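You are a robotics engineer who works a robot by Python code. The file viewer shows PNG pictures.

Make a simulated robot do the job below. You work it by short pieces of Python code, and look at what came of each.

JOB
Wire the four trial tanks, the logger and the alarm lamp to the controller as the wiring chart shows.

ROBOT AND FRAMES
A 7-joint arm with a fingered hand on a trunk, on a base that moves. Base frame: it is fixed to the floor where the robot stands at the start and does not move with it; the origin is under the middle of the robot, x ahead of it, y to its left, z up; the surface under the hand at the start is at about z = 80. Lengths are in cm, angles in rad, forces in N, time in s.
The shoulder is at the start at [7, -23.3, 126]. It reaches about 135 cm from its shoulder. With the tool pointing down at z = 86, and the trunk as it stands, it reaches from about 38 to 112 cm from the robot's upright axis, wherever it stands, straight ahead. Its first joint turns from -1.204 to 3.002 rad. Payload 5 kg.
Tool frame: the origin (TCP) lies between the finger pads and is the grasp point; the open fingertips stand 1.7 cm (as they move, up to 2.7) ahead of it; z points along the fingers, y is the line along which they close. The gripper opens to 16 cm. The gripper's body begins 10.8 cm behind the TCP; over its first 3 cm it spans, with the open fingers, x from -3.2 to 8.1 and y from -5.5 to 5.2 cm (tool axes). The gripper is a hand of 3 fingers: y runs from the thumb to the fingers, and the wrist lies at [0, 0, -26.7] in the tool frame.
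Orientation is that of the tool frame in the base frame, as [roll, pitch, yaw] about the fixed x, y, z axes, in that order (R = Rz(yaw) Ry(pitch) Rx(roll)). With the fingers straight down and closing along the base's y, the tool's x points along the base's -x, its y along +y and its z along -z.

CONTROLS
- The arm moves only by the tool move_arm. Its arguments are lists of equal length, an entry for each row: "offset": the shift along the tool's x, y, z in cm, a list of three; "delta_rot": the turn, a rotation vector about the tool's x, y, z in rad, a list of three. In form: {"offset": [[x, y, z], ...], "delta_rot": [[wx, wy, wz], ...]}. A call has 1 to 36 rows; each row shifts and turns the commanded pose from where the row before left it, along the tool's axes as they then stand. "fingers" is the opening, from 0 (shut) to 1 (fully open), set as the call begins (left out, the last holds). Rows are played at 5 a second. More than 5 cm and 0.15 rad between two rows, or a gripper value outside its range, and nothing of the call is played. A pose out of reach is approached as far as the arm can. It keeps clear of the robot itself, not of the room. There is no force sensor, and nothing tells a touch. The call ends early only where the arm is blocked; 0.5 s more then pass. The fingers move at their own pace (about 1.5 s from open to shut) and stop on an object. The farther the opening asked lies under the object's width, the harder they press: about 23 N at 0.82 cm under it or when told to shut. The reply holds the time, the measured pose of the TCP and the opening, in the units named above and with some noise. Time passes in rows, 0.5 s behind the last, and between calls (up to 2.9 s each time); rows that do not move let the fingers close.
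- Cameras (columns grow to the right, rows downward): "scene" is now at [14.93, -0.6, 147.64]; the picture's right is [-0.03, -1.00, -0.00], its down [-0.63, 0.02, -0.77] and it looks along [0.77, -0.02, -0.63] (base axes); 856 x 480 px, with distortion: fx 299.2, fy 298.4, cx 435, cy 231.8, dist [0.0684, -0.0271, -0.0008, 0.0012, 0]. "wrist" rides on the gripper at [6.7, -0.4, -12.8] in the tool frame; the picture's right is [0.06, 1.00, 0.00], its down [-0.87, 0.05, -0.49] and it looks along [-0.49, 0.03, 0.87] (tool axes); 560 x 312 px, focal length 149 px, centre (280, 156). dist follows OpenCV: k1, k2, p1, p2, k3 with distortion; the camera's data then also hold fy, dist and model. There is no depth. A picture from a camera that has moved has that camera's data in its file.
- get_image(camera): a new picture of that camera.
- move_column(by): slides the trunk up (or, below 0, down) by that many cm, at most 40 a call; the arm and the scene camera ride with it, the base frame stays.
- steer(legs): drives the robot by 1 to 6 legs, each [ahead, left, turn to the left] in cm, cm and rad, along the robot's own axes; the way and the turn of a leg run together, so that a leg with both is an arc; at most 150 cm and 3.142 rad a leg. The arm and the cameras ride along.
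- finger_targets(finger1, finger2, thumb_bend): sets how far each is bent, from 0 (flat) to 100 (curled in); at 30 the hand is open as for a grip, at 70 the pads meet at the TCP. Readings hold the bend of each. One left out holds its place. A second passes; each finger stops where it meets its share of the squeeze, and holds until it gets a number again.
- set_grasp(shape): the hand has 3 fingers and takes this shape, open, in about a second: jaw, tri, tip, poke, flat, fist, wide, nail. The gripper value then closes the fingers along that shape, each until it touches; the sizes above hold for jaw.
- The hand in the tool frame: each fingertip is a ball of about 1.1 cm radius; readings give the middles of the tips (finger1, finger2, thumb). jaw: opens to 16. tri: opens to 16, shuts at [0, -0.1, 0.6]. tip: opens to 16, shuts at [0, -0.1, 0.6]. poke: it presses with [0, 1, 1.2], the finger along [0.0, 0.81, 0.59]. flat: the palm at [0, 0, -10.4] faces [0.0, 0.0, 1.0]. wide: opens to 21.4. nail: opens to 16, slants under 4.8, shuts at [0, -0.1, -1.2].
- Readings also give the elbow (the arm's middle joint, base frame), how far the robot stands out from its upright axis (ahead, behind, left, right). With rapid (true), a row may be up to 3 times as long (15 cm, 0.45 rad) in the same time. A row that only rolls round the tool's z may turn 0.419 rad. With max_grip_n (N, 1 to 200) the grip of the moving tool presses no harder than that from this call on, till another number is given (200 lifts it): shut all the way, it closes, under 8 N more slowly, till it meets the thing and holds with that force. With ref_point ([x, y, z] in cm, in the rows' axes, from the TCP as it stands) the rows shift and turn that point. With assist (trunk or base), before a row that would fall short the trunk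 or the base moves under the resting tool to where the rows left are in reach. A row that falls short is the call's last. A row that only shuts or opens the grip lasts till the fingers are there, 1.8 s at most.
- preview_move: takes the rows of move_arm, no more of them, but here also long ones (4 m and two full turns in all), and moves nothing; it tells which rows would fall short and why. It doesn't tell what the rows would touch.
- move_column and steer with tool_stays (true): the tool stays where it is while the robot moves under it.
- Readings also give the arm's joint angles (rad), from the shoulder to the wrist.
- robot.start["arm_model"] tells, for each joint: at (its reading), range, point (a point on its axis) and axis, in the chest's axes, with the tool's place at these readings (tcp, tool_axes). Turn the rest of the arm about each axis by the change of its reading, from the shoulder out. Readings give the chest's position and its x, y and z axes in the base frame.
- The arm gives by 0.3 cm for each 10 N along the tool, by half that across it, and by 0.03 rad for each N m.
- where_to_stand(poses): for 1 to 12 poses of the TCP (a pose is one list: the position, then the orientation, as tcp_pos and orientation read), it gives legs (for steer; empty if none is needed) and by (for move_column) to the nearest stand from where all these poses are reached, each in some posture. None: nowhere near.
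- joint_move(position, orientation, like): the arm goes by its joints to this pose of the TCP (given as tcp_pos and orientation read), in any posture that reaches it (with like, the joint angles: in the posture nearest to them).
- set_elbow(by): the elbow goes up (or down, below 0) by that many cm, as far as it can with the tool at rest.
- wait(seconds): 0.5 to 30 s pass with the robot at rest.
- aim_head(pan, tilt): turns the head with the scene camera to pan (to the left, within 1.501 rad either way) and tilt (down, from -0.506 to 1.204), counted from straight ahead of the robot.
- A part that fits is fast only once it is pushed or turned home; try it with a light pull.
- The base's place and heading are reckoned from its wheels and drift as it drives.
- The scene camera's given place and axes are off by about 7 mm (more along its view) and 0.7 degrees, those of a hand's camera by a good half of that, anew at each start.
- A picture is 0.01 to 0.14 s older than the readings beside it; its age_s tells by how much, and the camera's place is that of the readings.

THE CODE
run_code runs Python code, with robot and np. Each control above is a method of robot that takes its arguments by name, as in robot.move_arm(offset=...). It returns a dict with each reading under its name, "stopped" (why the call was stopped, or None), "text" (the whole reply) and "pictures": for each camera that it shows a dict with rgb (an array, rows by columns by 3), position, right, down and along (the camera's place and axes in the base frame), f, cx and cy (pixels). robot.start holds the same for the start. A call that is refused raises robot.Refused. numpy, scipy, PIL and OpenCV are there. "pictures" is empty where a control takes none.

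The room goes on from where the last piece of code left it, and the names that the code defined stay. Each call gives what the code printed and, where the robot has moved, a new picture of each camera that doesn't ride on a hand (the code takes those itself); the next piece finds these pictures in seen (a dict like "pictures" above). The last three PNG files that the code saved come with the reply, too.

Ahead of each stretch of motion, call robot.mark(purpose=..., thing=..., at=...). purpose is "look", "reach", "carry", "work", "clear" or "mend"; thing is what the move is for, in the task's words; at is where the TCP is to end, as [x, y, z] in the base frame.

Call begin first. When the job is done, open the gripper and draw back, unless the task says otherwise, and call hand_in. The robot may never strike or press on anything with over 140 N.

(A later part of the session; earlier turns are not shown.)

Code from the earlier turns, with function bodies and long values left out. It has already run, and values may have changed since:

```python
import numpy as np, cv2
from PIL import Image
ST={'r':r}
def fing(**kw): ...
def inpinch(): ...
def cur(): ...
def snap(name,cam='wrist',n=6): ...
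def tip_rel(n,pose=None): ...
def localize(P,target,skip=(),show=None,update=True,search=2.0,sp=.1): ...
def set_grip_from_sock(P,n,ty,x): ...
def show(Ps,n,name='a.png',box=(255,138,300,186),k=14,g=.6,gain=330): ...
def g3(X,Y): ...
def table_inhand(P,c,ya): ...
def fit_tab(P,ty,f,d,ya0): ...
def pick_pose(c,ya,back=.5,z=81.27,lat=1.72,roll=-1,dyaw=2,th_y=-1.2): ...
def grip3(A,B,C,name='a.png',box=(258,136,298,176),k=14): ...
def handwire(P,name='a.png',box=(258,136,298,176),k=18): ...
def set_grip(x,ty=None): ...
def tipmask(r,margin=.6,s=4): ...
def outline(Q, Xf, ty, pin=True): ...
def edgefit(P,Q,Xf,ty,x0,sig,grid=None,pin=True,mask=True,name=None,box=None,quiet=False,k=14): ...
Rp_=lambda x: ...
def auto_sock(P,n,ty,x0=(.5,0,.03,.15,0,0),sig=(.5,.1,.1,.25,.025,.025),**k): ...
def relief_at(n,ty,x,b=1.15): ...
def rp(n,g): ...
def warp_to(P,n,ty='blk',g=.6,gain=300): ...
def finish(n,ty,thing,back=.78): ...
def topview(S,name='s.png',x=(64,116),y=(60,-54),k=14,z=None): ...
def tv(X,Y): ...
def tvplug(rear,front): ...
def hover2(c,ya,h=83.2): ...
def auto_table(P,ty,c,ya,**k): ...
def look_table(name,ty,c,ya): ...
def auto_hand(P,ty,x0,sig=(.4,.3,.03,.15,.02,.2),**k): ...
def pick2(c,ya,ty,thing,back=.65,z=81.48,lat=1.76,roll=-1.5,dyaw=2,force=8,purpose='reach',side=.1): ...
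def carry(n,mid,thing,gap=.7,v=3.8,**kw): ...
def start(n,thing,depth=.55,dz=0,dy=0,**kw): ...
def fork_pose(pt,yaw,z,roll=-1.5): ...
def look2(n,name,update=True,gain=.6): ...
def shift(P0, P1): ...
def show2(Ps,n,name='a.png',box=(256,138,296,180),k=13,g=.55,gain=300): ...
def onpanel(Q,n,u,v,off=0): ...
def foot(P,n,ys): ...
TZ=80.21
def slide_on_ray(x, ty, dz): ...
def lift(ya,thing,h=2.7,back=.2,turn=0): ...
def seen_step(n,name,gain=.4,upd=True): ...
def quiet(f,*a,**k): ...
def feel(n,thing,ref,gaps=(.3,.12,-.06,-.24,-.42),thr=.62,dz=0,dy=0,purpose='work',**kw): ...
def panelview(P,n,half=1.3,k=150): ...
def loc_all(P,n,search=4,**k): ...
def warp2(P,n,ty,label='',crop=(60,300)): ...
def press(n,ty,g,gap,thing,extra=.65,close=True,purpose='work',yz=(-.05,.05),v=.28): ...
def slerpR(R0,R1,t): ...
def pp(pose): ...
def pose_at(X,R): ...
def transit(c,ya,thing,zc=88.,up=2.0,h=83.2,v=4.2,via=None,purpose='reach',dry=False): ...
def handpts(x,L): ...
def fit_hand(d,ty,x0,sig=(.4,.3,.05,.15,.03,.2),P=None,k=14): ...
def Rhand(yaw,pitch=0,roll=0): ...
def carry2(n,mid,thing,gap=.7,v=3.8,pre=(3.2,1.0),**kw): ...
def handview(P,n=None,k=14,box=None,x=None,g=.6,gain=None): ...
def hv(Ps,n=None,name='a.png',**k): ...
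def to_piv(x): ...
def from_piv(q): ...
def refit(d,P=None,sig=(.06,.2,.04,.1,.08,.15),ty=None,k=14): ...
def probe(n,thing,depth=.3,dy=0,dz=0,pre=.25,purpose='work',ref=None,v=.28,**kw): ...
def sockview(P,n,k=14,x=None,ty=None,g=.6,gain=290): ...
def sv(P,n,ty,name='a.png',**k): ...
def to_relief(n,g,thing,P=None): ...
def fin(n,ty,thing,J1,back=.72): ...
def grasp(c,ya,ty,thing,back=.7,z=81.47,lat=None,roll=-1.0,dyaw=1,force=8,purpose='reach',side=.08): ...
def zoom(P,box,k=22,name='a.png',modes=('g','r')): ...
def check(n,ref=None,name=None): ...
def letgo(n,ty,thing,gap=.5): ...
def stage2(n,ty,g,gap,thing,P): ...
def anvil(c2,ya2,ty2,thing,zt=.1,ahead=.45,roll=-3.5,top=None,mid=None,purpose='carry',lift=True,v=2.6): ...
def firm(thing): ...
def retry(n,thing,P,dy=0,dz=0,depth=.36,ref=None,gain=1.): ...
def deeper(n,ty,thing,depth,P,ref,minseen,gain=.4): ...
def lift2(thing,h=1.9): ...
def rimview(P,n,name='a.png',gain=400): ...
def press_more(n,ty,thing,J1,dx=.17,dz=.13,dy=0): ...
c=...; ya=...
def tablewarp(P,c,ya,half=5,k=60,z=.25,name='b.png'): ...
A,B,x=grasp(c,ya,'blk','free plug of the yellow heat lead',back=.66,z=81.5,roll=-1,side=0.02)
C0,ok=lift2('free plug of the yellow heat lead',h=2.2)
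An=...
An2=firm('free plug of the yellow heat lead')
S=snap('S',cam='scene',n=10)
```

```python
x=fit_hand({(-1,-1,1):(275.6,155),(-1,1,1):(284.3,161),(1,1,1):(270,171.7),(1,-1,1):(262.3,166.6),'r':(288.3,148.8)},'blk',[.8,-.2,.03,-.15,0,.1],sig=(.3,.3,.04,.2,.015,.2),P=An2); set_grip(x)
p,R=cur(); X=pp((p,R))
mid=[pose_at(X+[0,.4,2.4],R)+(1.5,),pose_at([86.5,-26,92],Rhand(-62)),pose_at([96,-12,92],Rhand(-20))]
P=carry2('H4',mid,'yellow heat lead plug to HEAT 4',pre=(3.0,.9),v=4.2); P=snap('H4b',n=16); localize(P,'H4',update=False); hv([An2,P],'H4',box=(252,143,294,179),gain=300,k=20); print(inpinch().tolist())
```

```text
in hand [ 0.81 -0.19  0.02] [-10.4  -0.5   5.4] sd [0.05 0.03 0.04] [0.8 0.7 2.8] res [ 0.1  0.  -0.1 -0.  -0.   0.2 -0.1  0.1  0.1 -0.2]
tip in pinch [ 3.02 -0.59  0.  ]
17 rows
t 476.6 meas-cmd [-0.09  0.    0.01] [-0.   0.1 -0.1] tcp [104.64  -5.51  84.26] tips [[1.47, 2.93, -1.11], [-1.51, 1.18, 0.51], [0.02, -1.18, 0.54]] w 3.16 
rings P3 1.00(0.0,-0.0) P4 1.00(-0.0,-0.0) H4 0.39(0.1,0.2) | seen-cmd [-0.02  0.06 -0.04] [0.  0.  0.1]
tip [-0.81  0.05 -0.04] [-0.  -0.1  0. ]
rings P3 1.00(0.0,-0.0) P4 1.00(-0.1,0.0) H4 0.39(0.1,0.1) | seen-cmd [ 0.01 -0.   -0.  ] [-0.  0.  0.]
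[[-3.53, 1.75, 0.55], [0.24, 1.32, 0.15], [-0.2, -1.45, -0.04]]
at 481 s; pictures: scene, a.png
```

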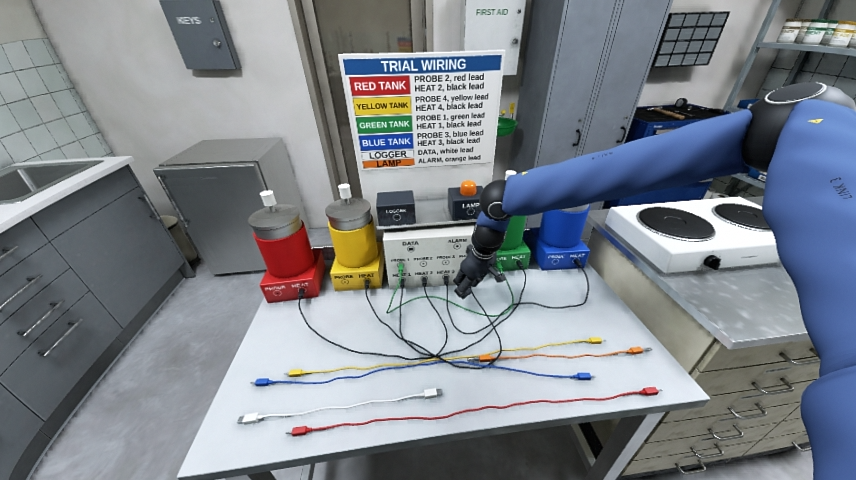

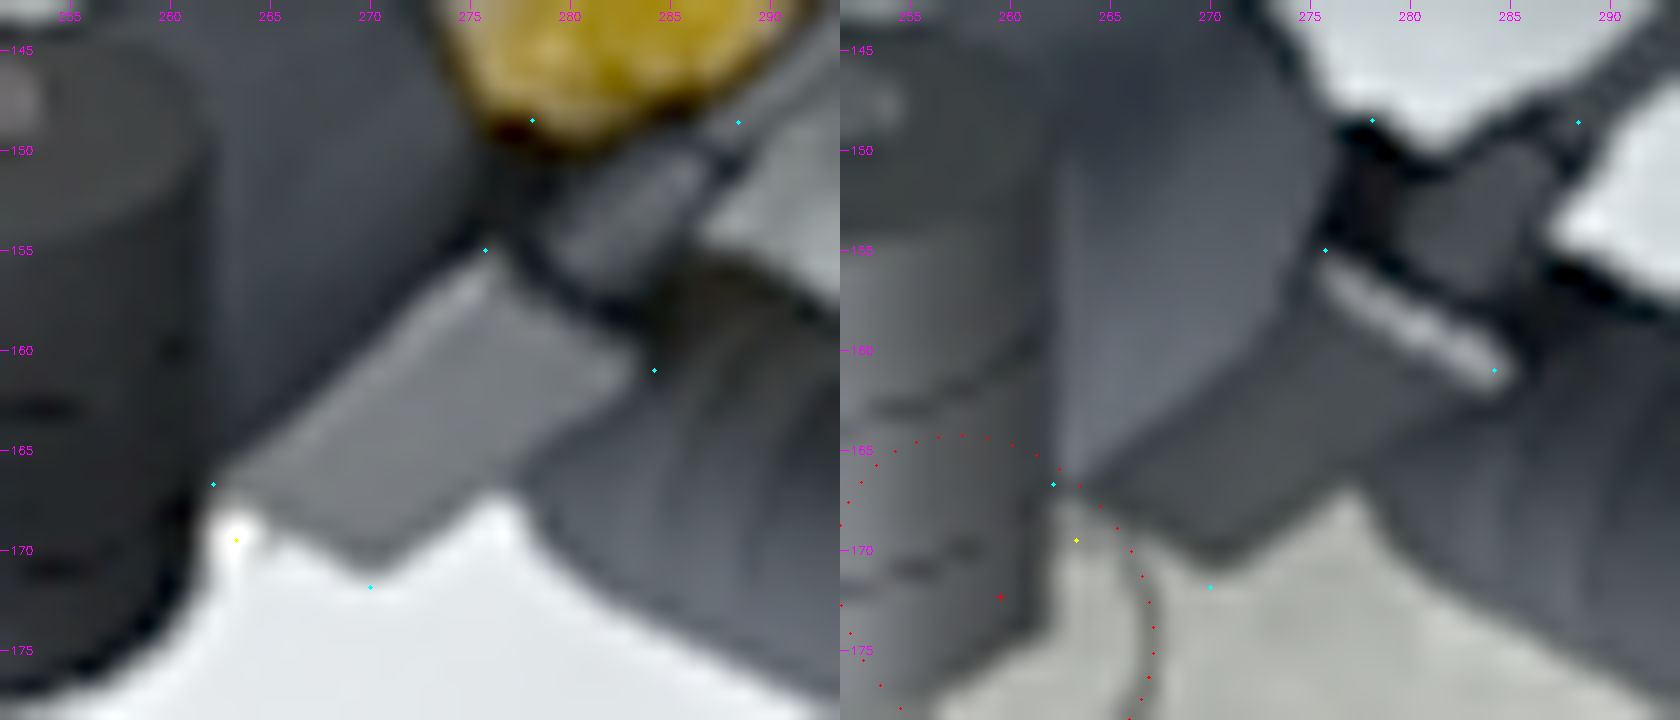

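```python
x=refit({(-1,-1,1):(275.7,155.2),(-1,1,1):(285,161.2),(1,1,1):(270.3,171.7),(1,-1,1):(262.7,166.7),(-1,-1,-1):(277.8,148.2),'r':(288,148.5)},P,sig=(.08,.25,.04,.1,.08,.15)); set_grip(x); print(tip_rel('H4'))
Pref=P; P=probe('H4','yellow heat lead plug into HEAT 4',depth=.34,pre=.25,dy=.05,dz=.02,ref=Pref); hv([Pref,P],'H4',box=(252,143,292,183),gain=330,k=16)
```

```text
in hand [ 0.79 -0.17  0.01] [-9.7 -1.3  2.9] piv change [-0.02 -0.   -0.  ] sd [0.04 0.03 0.03] [0.8 1.  2.2] res [ 0.1  0.1 -0.6 -0.3  0.2 -0.1 -0.1  0.1  0.1  0.2  0.3  0. ]
tip in pinch [ 3.01 -0.55 -0.04]
(array([-0.83,  0.09, -0.08]), array([ 0.8, -0.9, -0. ]))
t 482.6 meas-cmd [-0.05 -0.07  0.05] [ 0.  0. -0.] tcp [105.78  -5.49  84.27] tips [[1.47, 2.93, -1.11], [-1.51, 1.18, 0.51], [0.02, -1.18, 0.54]] w 3.1 
rings P3 1.00(-0.0,0.0) P4 1.00(0.0,-0.0) | seen-cmd [-0.01  0.01  0.  ] [ 0. -0. -0.]
tip cmd [0.34 0.05 0.02] seen [0.33 0.06 0.02] [-0. -0.  0.] meas [ 0.3  -0.02  0.07] [[-3.53, 1.75, 0.55], [0.24, 1.32, 0.15], [-0.2, -1.45, -0.04]]
plug shift px [0.5   0.125] match 0.97
at 483 s; pictures: scene, a.png
```

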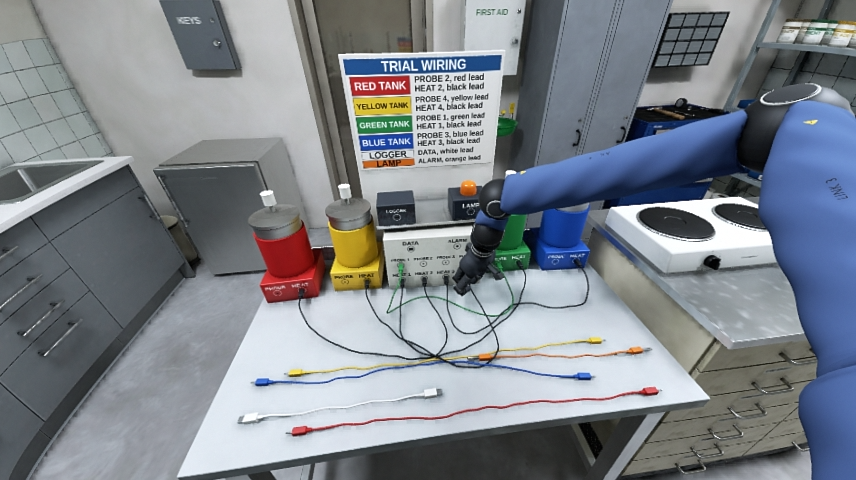

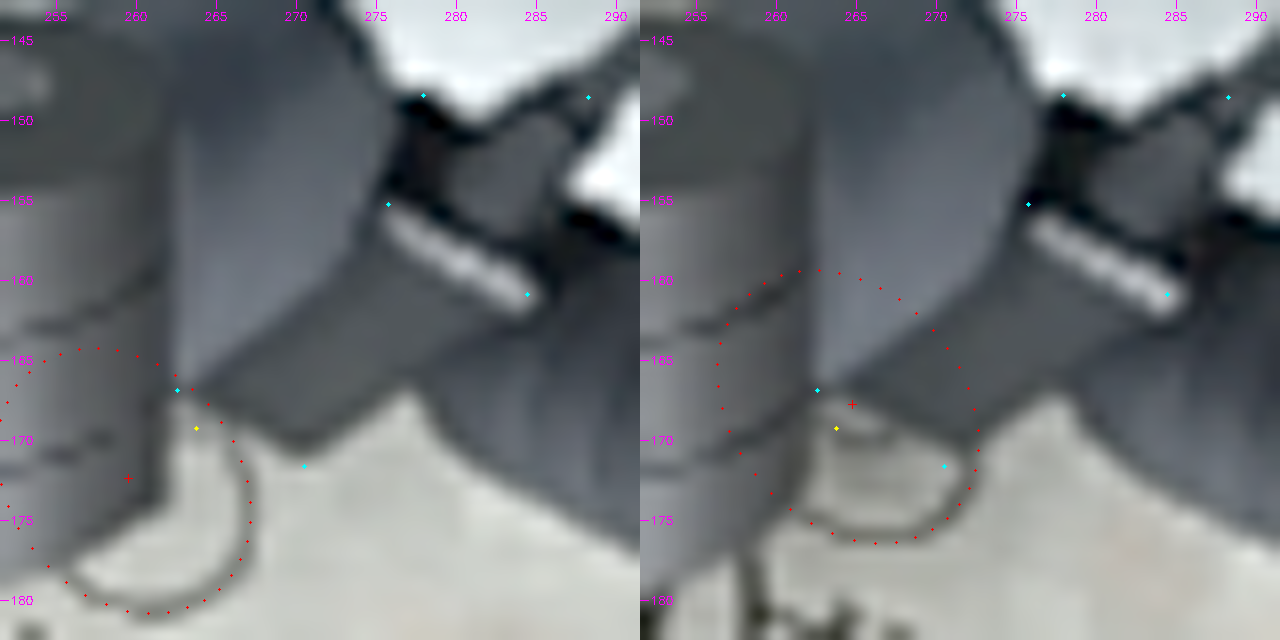

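```python
P=deeper('H4','blk','the yellow heat lead plug in HEAT 4',.76,P,Pref,.45)
```

```text
t 483.6 meas-cmd [-0.14 -0.07  0.05] [-0.   0.1  0.1] tcp [106.19  -5.56  84.25] tips [[1.47, 2.93, -1.11], [-1.51, 1.13, 0.6], [0.07, -1.06, 0.47]] w 3.05 
rings P3 1.00(0.0,-0.0) P4 1.00(-0.0,0.0) H4 0.28(0.0,0.0) | seen-cmd [-0.13 -0.02 -0.02] [-0.  0.  0.]
tip cmd [ 0.76 -0.    0.  ] seen [ 0.63 -0.02 -0.02] [ 0. -0. -0.] meas [ 0.63 -0.07  0.04] [[-3.53, 1.75, 0.55], [0.28, 1.27, 0.07], [-0.31, -1.36, -0.0]]
plug shift px [ 1.125 -0.125] match 0.98
t 484.5 bend [65.0, 65.0, 68.0] tips [[1.47, 2.93, -1.11], [-1.52, 2.08, 0.55], [-0.02, -1.49, 0.55]] d 3.87 
rings P3 1.00(0.0,0.0) P4 1.00(-0.0,-0.0) H4 0.34(-0.0,0.3) | seen-cmd [ 0.11 -0.02  0.03] [ 0.  -0.1  0. ]
[-2.3   0.04 -0.03] [-2.19  0.02  0.  ] [[-3.53, 1.75, 0.55], [-0.08, 2.15, -0.0], [-0.05, -1.72, 0.0]]
at 485 s; pictures: scene, a.png
```

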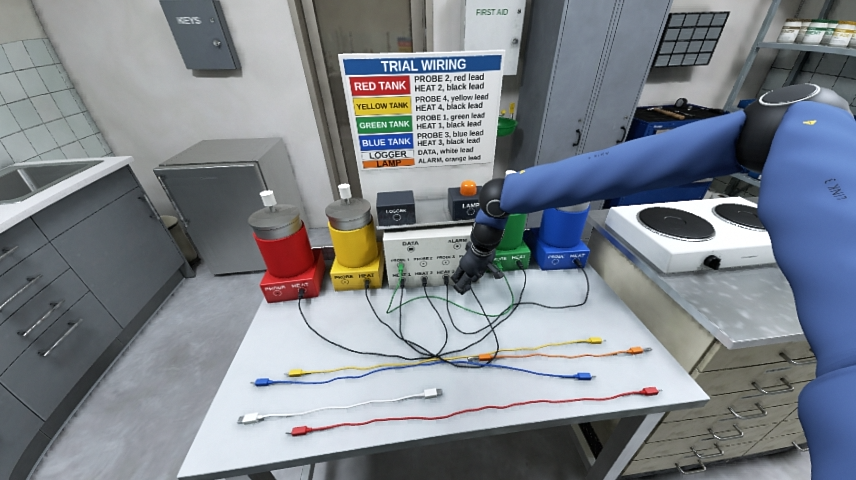

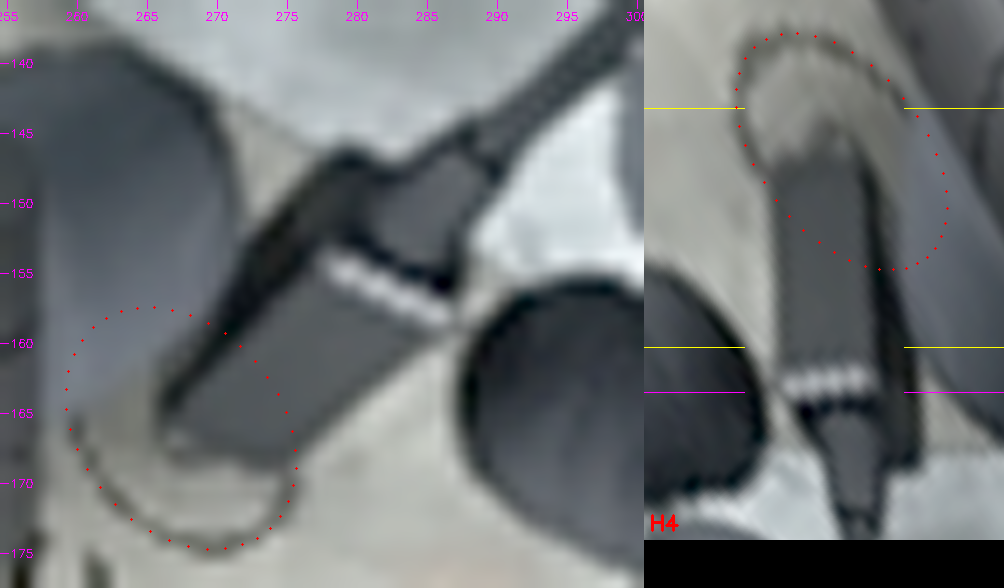

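```python
J1=stage2('H4','blk',[-4.3,-.14,-.03],.5,'the yellow heat lead plug in HEAT 4',P)
```

```text
t 486.0 meas-cmd [ 0.09 -0.11 -0.04] [-0.1  0.   0.1] tcp [104.2   -5.48  84.09] tips [[1.47, 2.93, -1.11], [-1.52, 2.08, 0.55], [-0.02, -1.49, 0.55]] w 3.45 
rings P3 1.00(0.0,-0.0) P4 0.76(0.1,-0.0) H4 0.35(-0.1,0.0) GP 0.71(-0.2,0.5) GH 0.72(-0.6,0.1) | seen-cmd [ 0.03 -0.05 -0.08] [-0.2 -0.  -0. ]
[-4.28 -0.03 -0.28] [[-3.53, 1.75, 0.55], [-0.08, 2.15, -0.0], [-0.05, -1.72, 0.0]]
t 487.2 bend [66.0, 71.0, 69.0] tips [[1.47, 2.93, -1.11], [-1.5, 0.82, 0.38], [-0.01, -1.11, 0.43]] d 2.44 
rings P3 1.00(0.0,-0.0) P4 0.71(0.2,-0.1) H4 0.29(-0.2,0.1) GP 0.65(-0.3,0.2) GH 0.71(-0.7,-0.0) | seen-cmd [-0.02  0.08 -0.01] [-0.2 -0.1  0.1]
t 488.8 meas-cmd [-0.38  0.03 -0.01] [-0.1  0.2  0.4] tcp [105.39  -5.45  84.17] tips [[1.47, 2.93, -1.11], [-1.5, 1.02, 0.4], [0.01, -0.98, 0.36]] w 2.95 
rings P3 1.00(0.0,-0.0) P4 0.69(0.0,0.1) GP 0.69(-0.2,0.4) GH 0.72(-0.6,0.0) | seen-cmd [-0.38  0.14 -0.1 ] [-0.3 -0.   0.1]
[[-3.53, 1.75, 0.55], [0.25, 1.17, 0.27], [-0.33, -1.27, 0.11]] [-3.11  0.09 -0.15] [-3.5   0.21 -0.26]
at 489 s; pictures: scene, b.png
```

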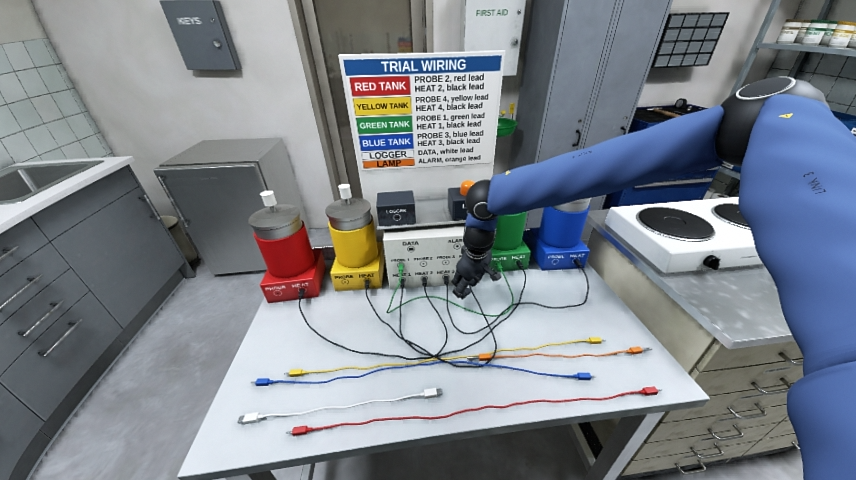

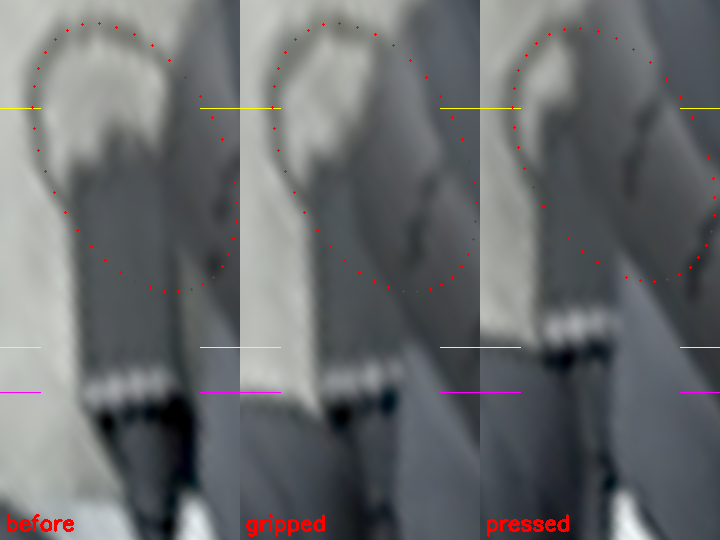

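```python
J3=fin('H4','blk','yellow heat lead plug in HEAT 4',J1,back=.72)
```

```text
t 489.6 meas-cmd [ 0.2   0.13 -0.02] [-0.2  0.1  0.2] tcp [104.67  -5.42  84.17] tips [[1.47, 2.93, -1.11], [-1.48, 0.77, 0.33], [-0.05, -1.23, 0.41]] w 3.1 
rings P3 1.00(-0.0,-0.0) P4 0.73(0.0,0.1) | seen-cmd [ 0.    0.13 -0.14] [-0.1  0.   0. ]
t 490.5 bend [66.0, 65.0, 69.0] tips [[1.47, 2.93, -1.11], [-1.55, 2.01, 0.63], [-0.01, -1.49, 0.46]] d 3.83 
rings P3 1.00(0.0,-0.0) P4 0.78(0.1,0.0) H4 0.28(-0.4,0.0) | seen-cmd [-0.01  0.05 -0.04] [-0.1 -0.   0.1]
at 491 s; pictures: scene, b.png, s.png
```

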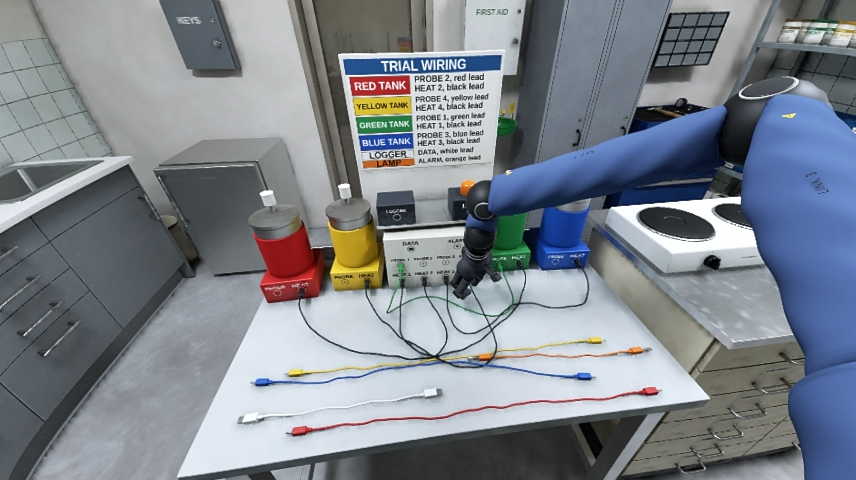

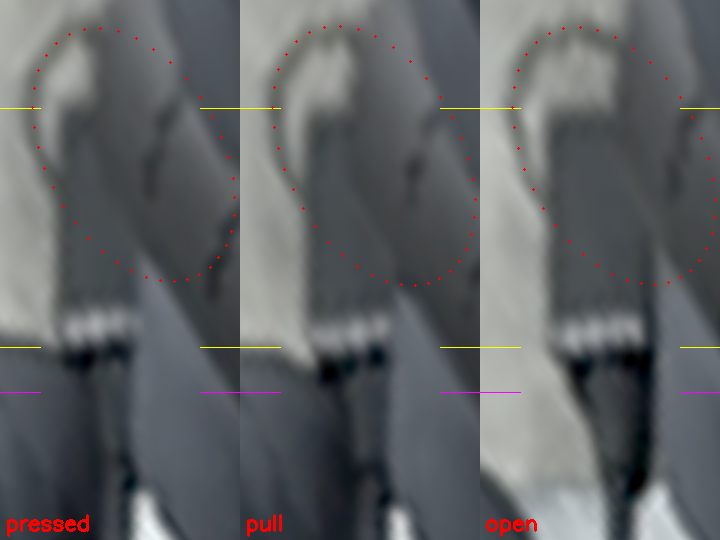

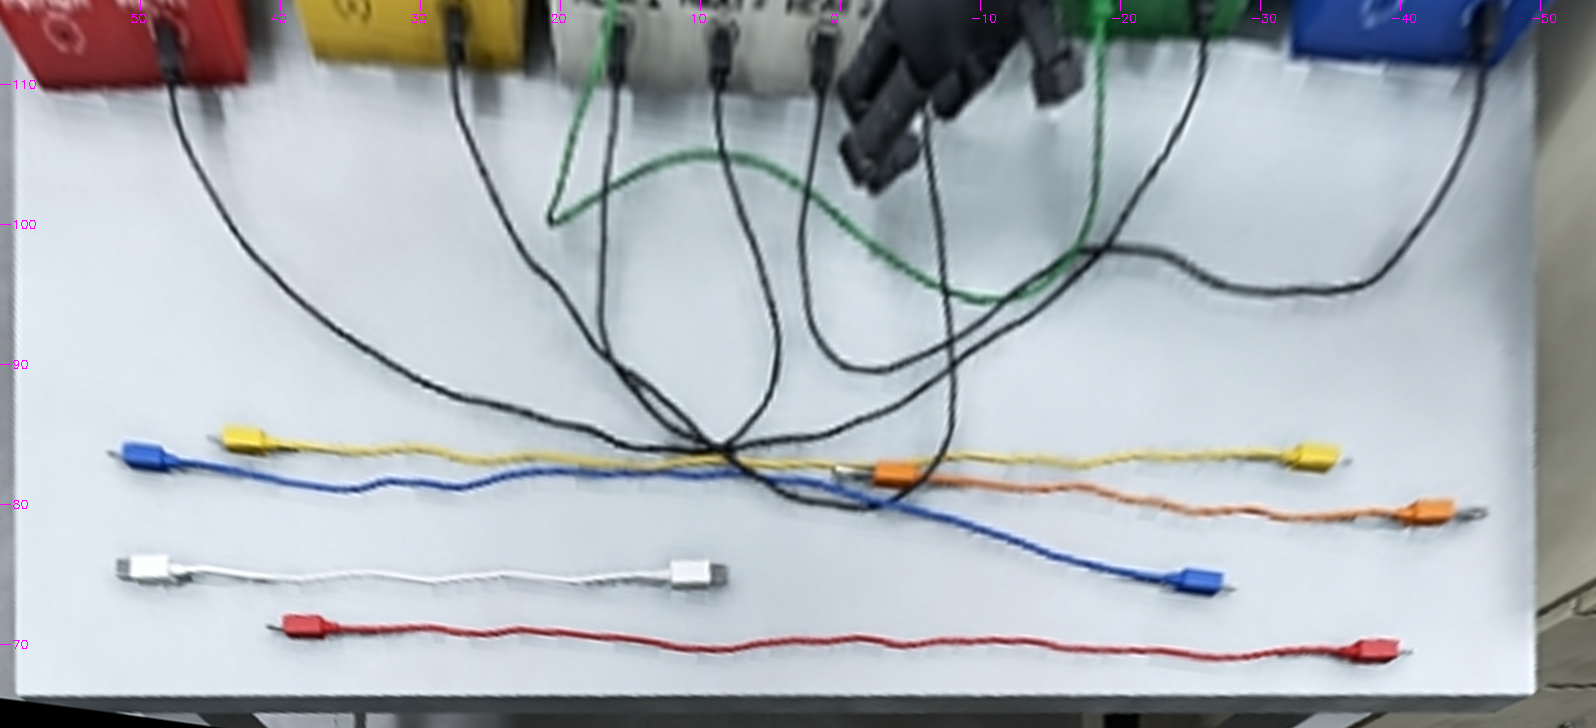

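```python
c=np.array([83.25,-33.95,TZ+.56]); ya=-92
if transit(c,ya,'right plug of the yellow lead',zc=88.5):
    P,c,ya=look_table('Yh','col',c,ya); print(inpinch().tolist())
    c2,ya2=auto_table(P,'col',[74.45,-25.7],-95); Image.fromarray(P['fitim']).save('c.png'); tablewarp(P,c,ya)
```

```text
17 rows
t 494.6 meas-cmd [ 0.13 -0.02  0.09] [ 0.2 -0.1 -0.1] tcp [ 82.53 -32.63  83.51] tips [[1.47, 2.93, -1.11], [-1.55, 2.01, 0.63], [0.07, -1.41, 0.47]] w 3.31 
edges 64/79 rms 0.31 plug [ 83.3  -33.85] yaw -96.3 sd [0.014 0.04  0.012]
[[-3.53, 1.75, 0.55], [0.0, 2.1, -0.06], [-0.18, -1.68, 0.04]]
edges 60/89 rms 0.30 Traceback (most recent call last):
  File "code243", line 4, in <module>
    c2,ya2=auto_table(P,'col',[74.45,-25.7],-95); Image.fromarray(P['fitim']).save('c.png'); tablewarp(P,c,ya)
           ~~~~~~~~~~^^^^^^^^^^^^^^^^^^^^^^^^^^^
  File "code118", line 7, in auto_table
    x,sd=edgefit(P,Q,Xf,ty,[c[0],c[1],np.radians(ya)],[.6,.6,.15],grid={0:g,1:g,2:np.radians([-8,-4,0,4,8])},**k)
         ~~~~~~~^^^^^^^^^^^^^^^^^^^^^^^^^^^^^^^^^^^^^^^^^^^^^^^^^^^^^^^^^^^^^^^^^^^^^^^^^^^^^^^^^^^^^^^^^^^^^^^^^
  File "code112", line 60, in edgefit
    a=gridcrop(gam(P['rgb'],.6),*box,k,None,step=5); wire(a,Q,lambda L:Xf(x,L),ty,box[0],box[1],k)
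  File "code2", line 35, in gridcrop
    a=cv2.resize(np.ascontiguousarray(im[y0:y1,x0:x1]),None,fx=k,fy=k,interpolation=cv2.INTER_CUBIC)
cv2.error: OpenCV(4.12.0) /io/opencv/modules/imgproc/src/resize.cpp:4208: error: (-215:Assertion failed) !ssize.empty() in function 'resize'
at 495 s; pictures: scene, a.png
```

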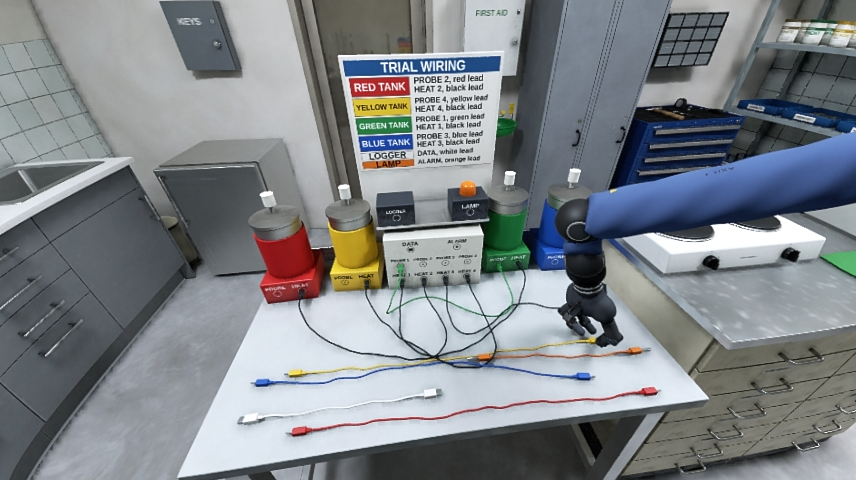

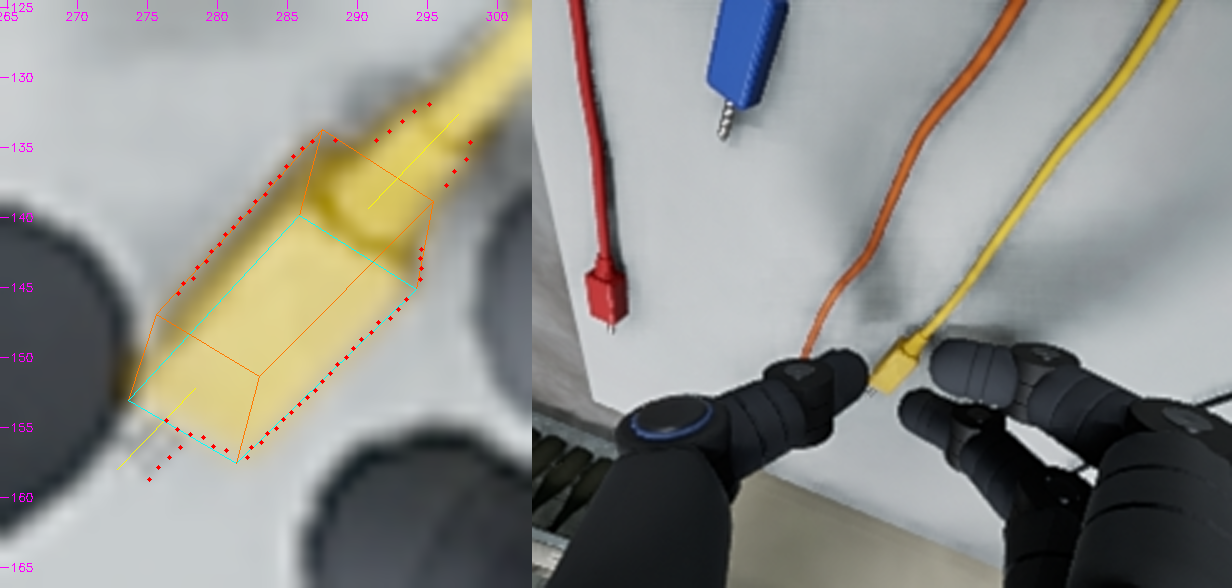

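```python
c2,ya2=auto_table(P,'col',[74.45,-25.7],-95,box=(190,0,260,70),k=8); Image.fromarray(P['fitim']).save('c.png')
A,B,x=grasp(c,ya,'col','right plug of the yellow lead',back=.62,z=81.5,roll=-1)
```

```text
edges 60/89 rms 0.30 plug [ 74.55 -25.73] yaw -98.9 sd [0.007 0.012 0.006]
t 495.7 meas-cmd [-0.03  0.07  0.05] [ 0.1 -0.  -0.1] tcp [ 82.95 -32.5   81.78] tips [[1.47, 2.93, -1.11], [-1.55, 2.01, 0.63], [0.07, -1.41, 0.47]] w 3.31 
tips z [82.03  81.404 81.571]
t 496.9 bend [66.0, 70.0, 69.0] tips [[1.47, 2.93, -1.11], [-1.5, 1.22, 0.35], [-0.01, -1.47, 0.51]] d 3.08 
hand z [81.78 81.79 81.79] plug z in pinch -0.68 [[-3.53, 1.75, 0.55], [0.16, 1.35, 0.29], [-0.08, -1.71, 0.03]]
edges 36/77 rms 0.30 in hand [ 0.76 -0.04 -0.68] [-2.4 -0.   3.1] sd [0.05 0.02 0.03] [0.9 1.  3.4]
tip in pinch [ 3.51 -0.15 -0.68]
at 497 s; pictures: scene, c.png, a.png
```

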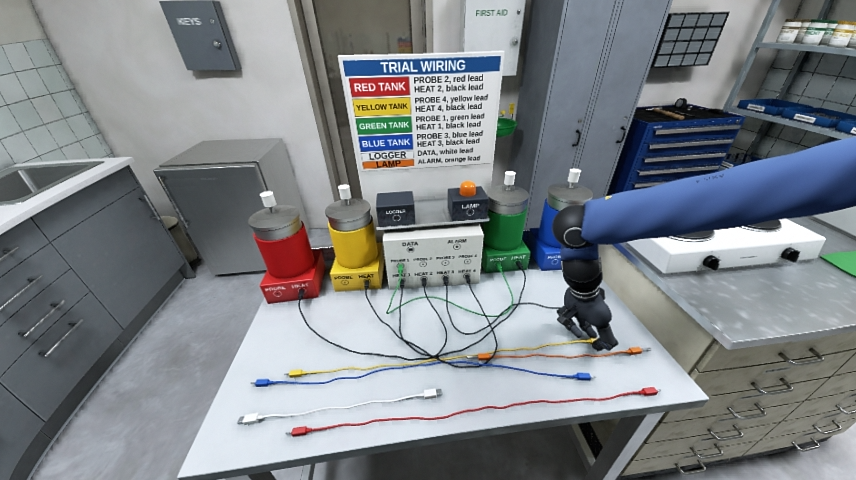

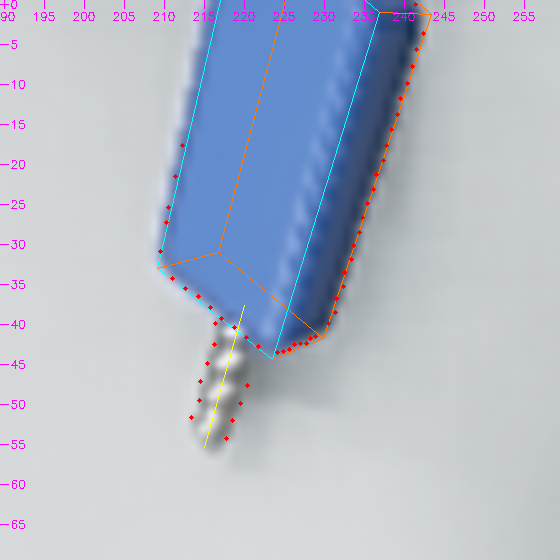

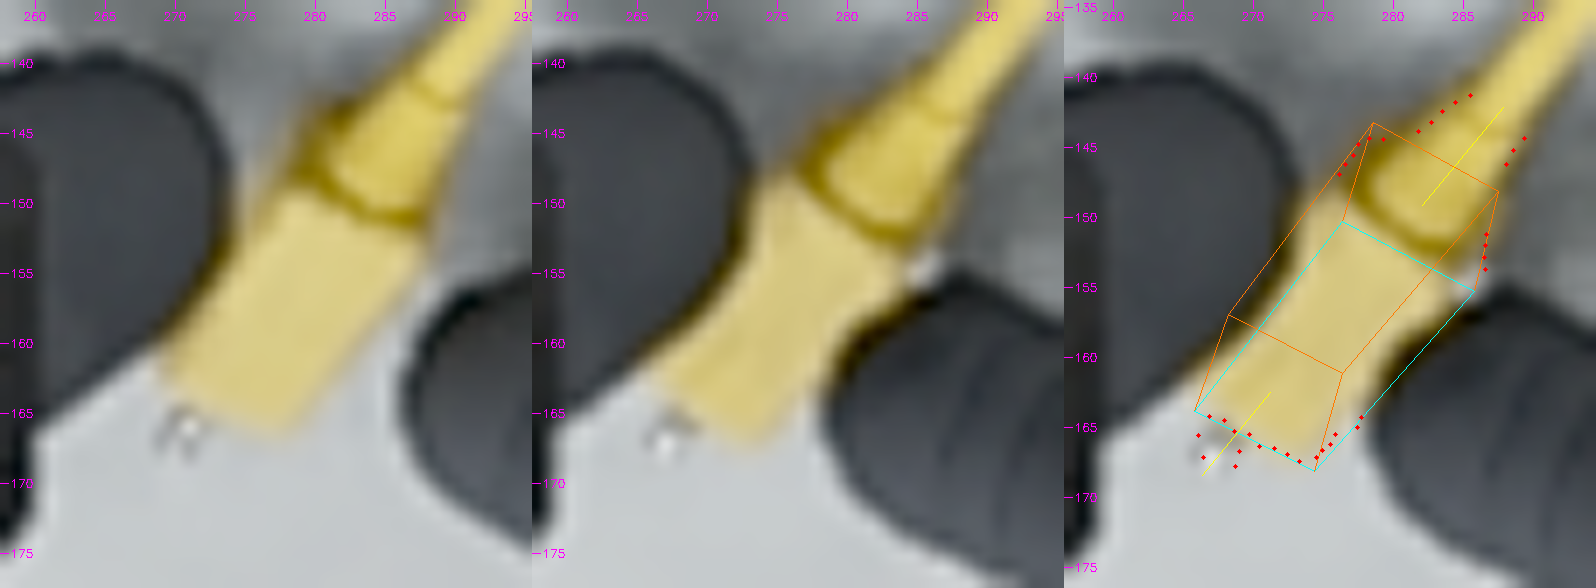

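```python
An=anvil([74.53,-25.73],-98.5,'col','right plug of the yellow lead',zt=.1,ahead=.45,mid=[pose_at([79,-29.5,84.6],Rhand(-95))]); hv([An],box=(254,138,300,184),gain=260)
```

```text
t 499.7 meas-cmd [-0.24  0.06 -0.04] [-0.3  0.1  0.1] tcp [ 74.37 -24.6   82.09] tips [[1.47, 2.93, -1.11], [-1.48, 1.2, 0.28], [-0.01, -1.39, 0.5]] w 3.3 
plug z in pinch 0.22 [[-3.53, 1.75, 0.55], [0.13, 1.33, 0.35], [-0.11, -1.63, 0.03]] lag -0.08
tip in pinch [ 3.51 -0.15  0.22]
at 500 s; pictures: scene, a.png
```

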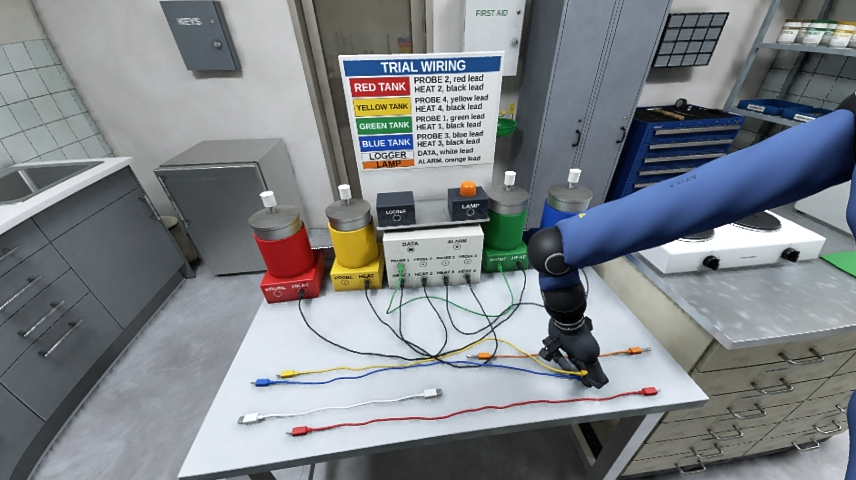

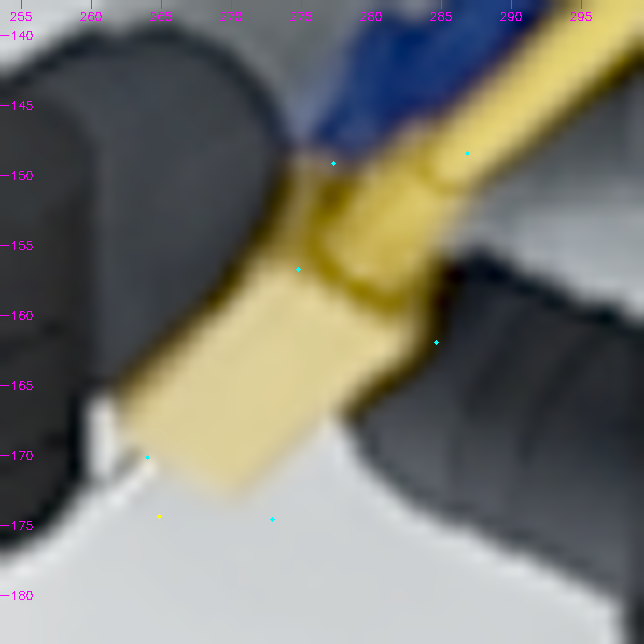

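```python
An2=firm('right plug of the yellow lead'); hv([An,An2],box=(254,142,296,182),gain=250,g=.9,k=16)
```

```text
t 501.0 bend [66.0, 70.0, 70.0] tips [[1.47, 2.93, -1.11], [-1.5, 0.96, 0.57], [-0.1, -1.23, 0.57]] d 2.60 
[[-3.53, 1.75, 0.55], [0.33, 1.11, 0.12], [-0.07, -1.45, -0.03]]
at 501 s; pictures: scene, a.png
```

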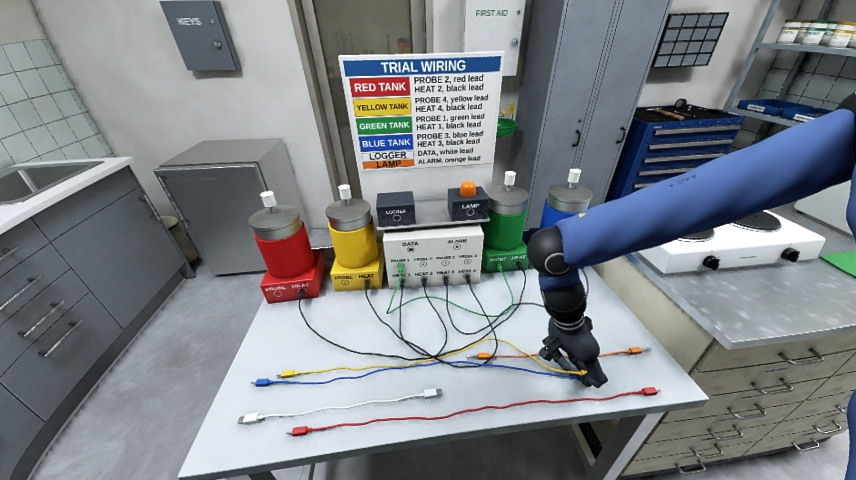

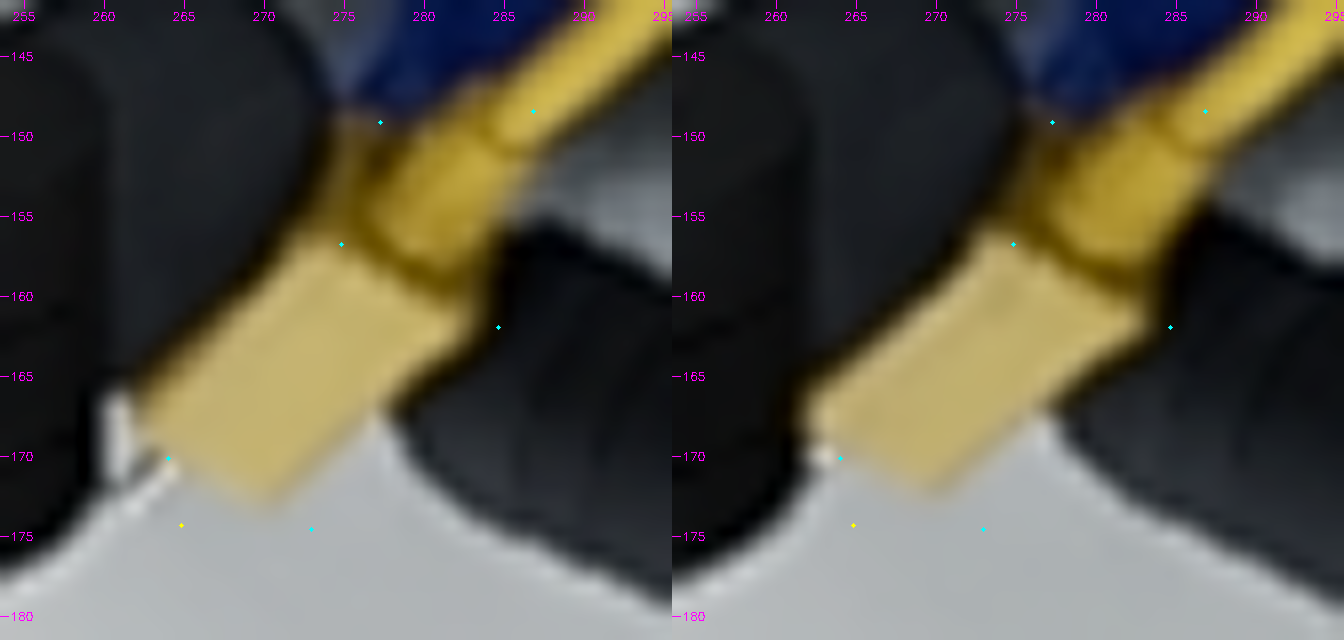

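```python
x=fit_hand({(-1,-1,1):(273.8,155.5),(-1,1,1):(283.5,161.7),(1,1,1):(269.8,172.7),(1,-1,1):(261.6,167.3),'r':(286.6,148.8)},'col',[.8,-.2,.13,-.15,0,.1],sig=(.3,.3,.04,.2,.015,.2),P=An2); set_grip(x)
p,R=cur(); X=pp((p,R))
mid=[pose_at(X+[0,.2,2.4],R)+(1.5,),pose_at([82,-24,91],Rhand(-66)),pose_at([95,-12,94],Rhand(-20))]
P=carry2('P4',mid,'yellow lead plug to PROBE 4',pre=(3.0,.8),v=4.2); P=snap('P4b',n=16); localize(P,'P4',update=False); hv([An2,P],'P4',box=(252,143,294,179),gain=250,g=.9,k=20); print(inpinch().tolist())
```

```text
in hand [ 0.8  -0.25  0.12] [-7.9 -1.   6.3] sd [0.05 0.03 0.04] [0.8 0.7 2.7] res [ 0.2 -0.  -0.3 -0.1 -0.   0.2 -0.2  0.4  0.3 -0.3]
tip in pinch [ 3.52 -0.63  0.07]
18 rows
t 504.8 meas-cmd [-0.18 -0.04  0.02] [-0.1  0.2 -0.3] tcp [104.04  -5.39  90.17] tips [[1.47, 2.93, -1.11], [-1.49, 1.05, 0.5], [0.0, -1.18, 0.43]] w 3.14 
rings ALARM 1.00(0.0,0.0) P3 0.69(-0.3,0.0) P4 0.48(0.0,-0.1) | seen-cmd [-0.05  0.1  -0.08] [-0.  0.  0.]
tip [-0.91  0.03 -0.08] [-0.2 -0.2 -0.1]
rings ALARM 1.00(0.0,0.0) P3 0.76(-0.3,0.0) P4 0.47(0.0,-0.1) | seen-cmd [ 0.01  0.01 -0.01] [-0. -0. -0.]
[[-3.53, 1.75, 0.55], [0.26, 1.19, 0.17], [-0.22, -1.45, 0.07]]
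at 505 s; pictures: scene, a.png
```

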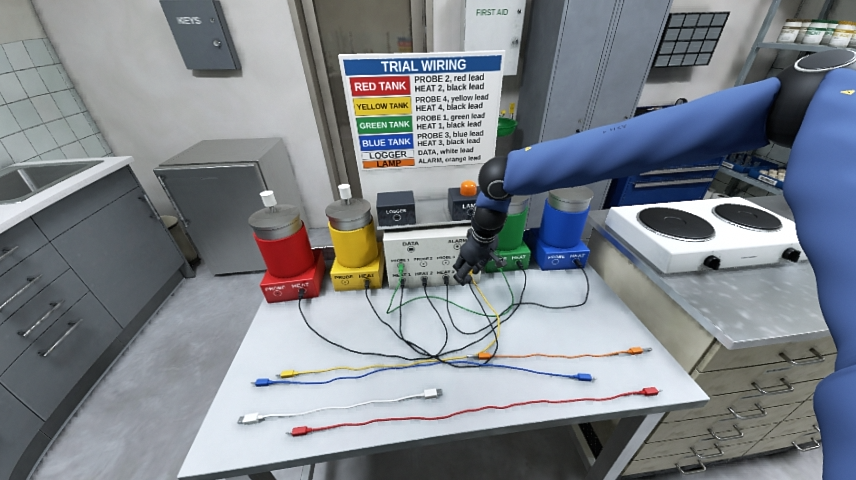

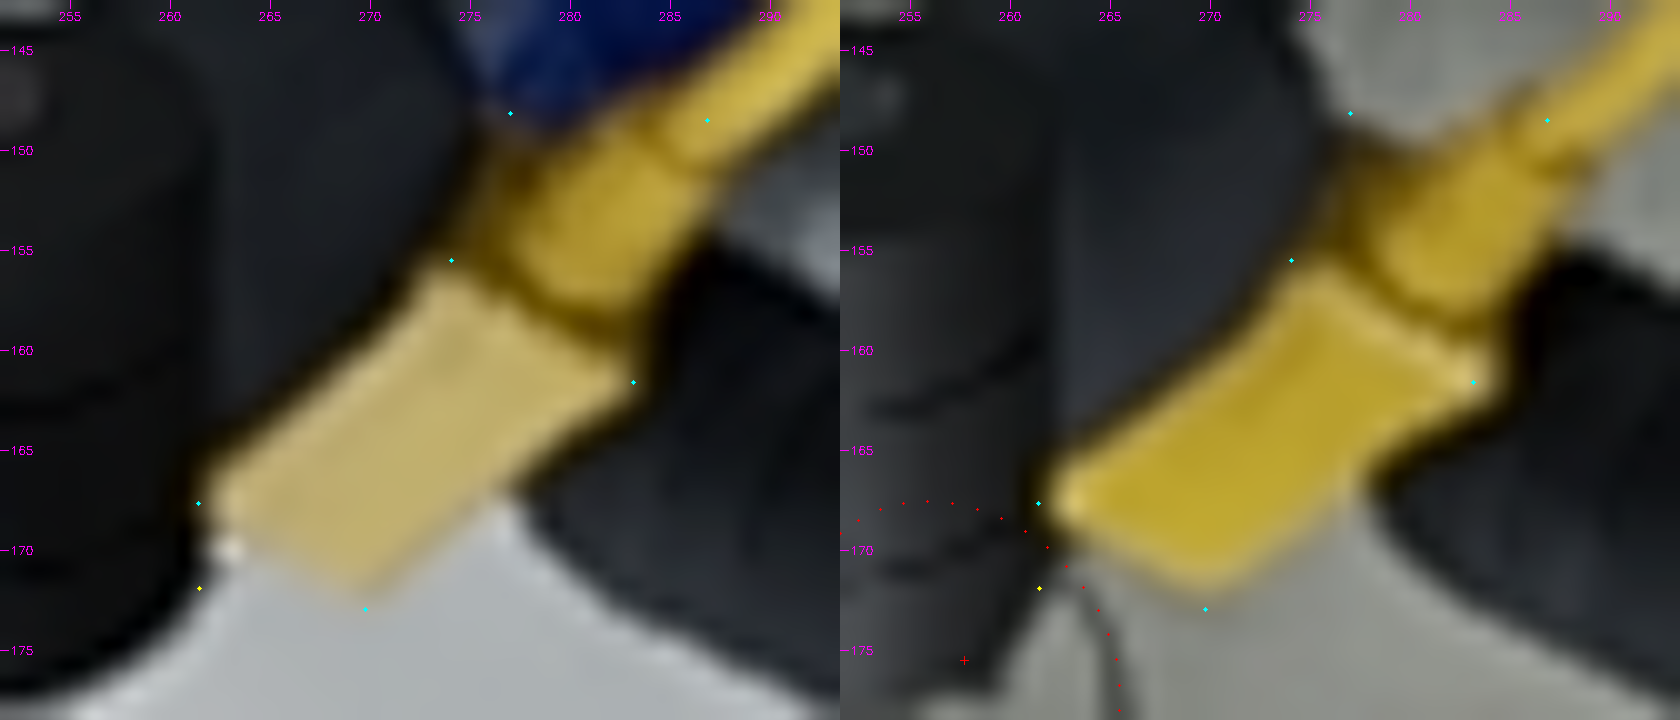

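```python
x=refit({(-1,-1,1):(274.9,155.4),(-1,1,1):(284.4,161.6),(1,1,1):(270,172.6),(1,-1,1):(261.9,167.3),'r':(287.4,148.6)},P,sig=(.06,.25,.04,.1,.06,.15)); set_grip(x); print(tip_rel('P4'))
Pref=P; P=probe('P4','yellow lead plug into PROBE 4',depth=.36,pre=.25,dy=.03,dz=0,ref=Pref); hv([Pref,P],'P4',box=(252,143,292,183),gain=270,g=.8,k=16)
```

```text
in hand [ 0.76 -0.21  0.1 ] [-8.8 -1.3  4.8] piv change [-0.03  0.04 -0.02] sd [0.04 0.03 0.03] [0.8 0.9 2.6] res [-0.1  0.1 -0.5 -0.   0.2  0.  -0.1  0.1  0.3 -0. ]
tip in pinch [ 3.48 -0.63  0.03]
(array([-0.95,  0.01, -0.12]), array([-1.1, -0.5, -0.1]))
t 506.1 meas-cmd [0.1  0.03 0.07] [-0.1 -0.4  0.1] tcp [105.31  -5.43  90.17] tips [[1.47, 2.93, -1.11], [-1.57, 1.21, 0.55], [0.0, -1.18, 0.43]] w 3.11 
rings ALARM 1.00(0.0,0.0) | seen-cmd [-0.05  0.1   0.01] [0. 0. 0.]
tip cmd [0.36 0.03 0.  ] seen [0.3  0.13 0.01] [ 0. -0.  0.] meas [0.46 0.07 0.1 ] [[-3.53, 1.75, 0.55], [0.29, 1.37, 0.12], [-0.22, -1.45, 0.07]]
plug shift px [ 0.5   -0.125] match 0.99
at 506 s; pictures: scene, a.png
```

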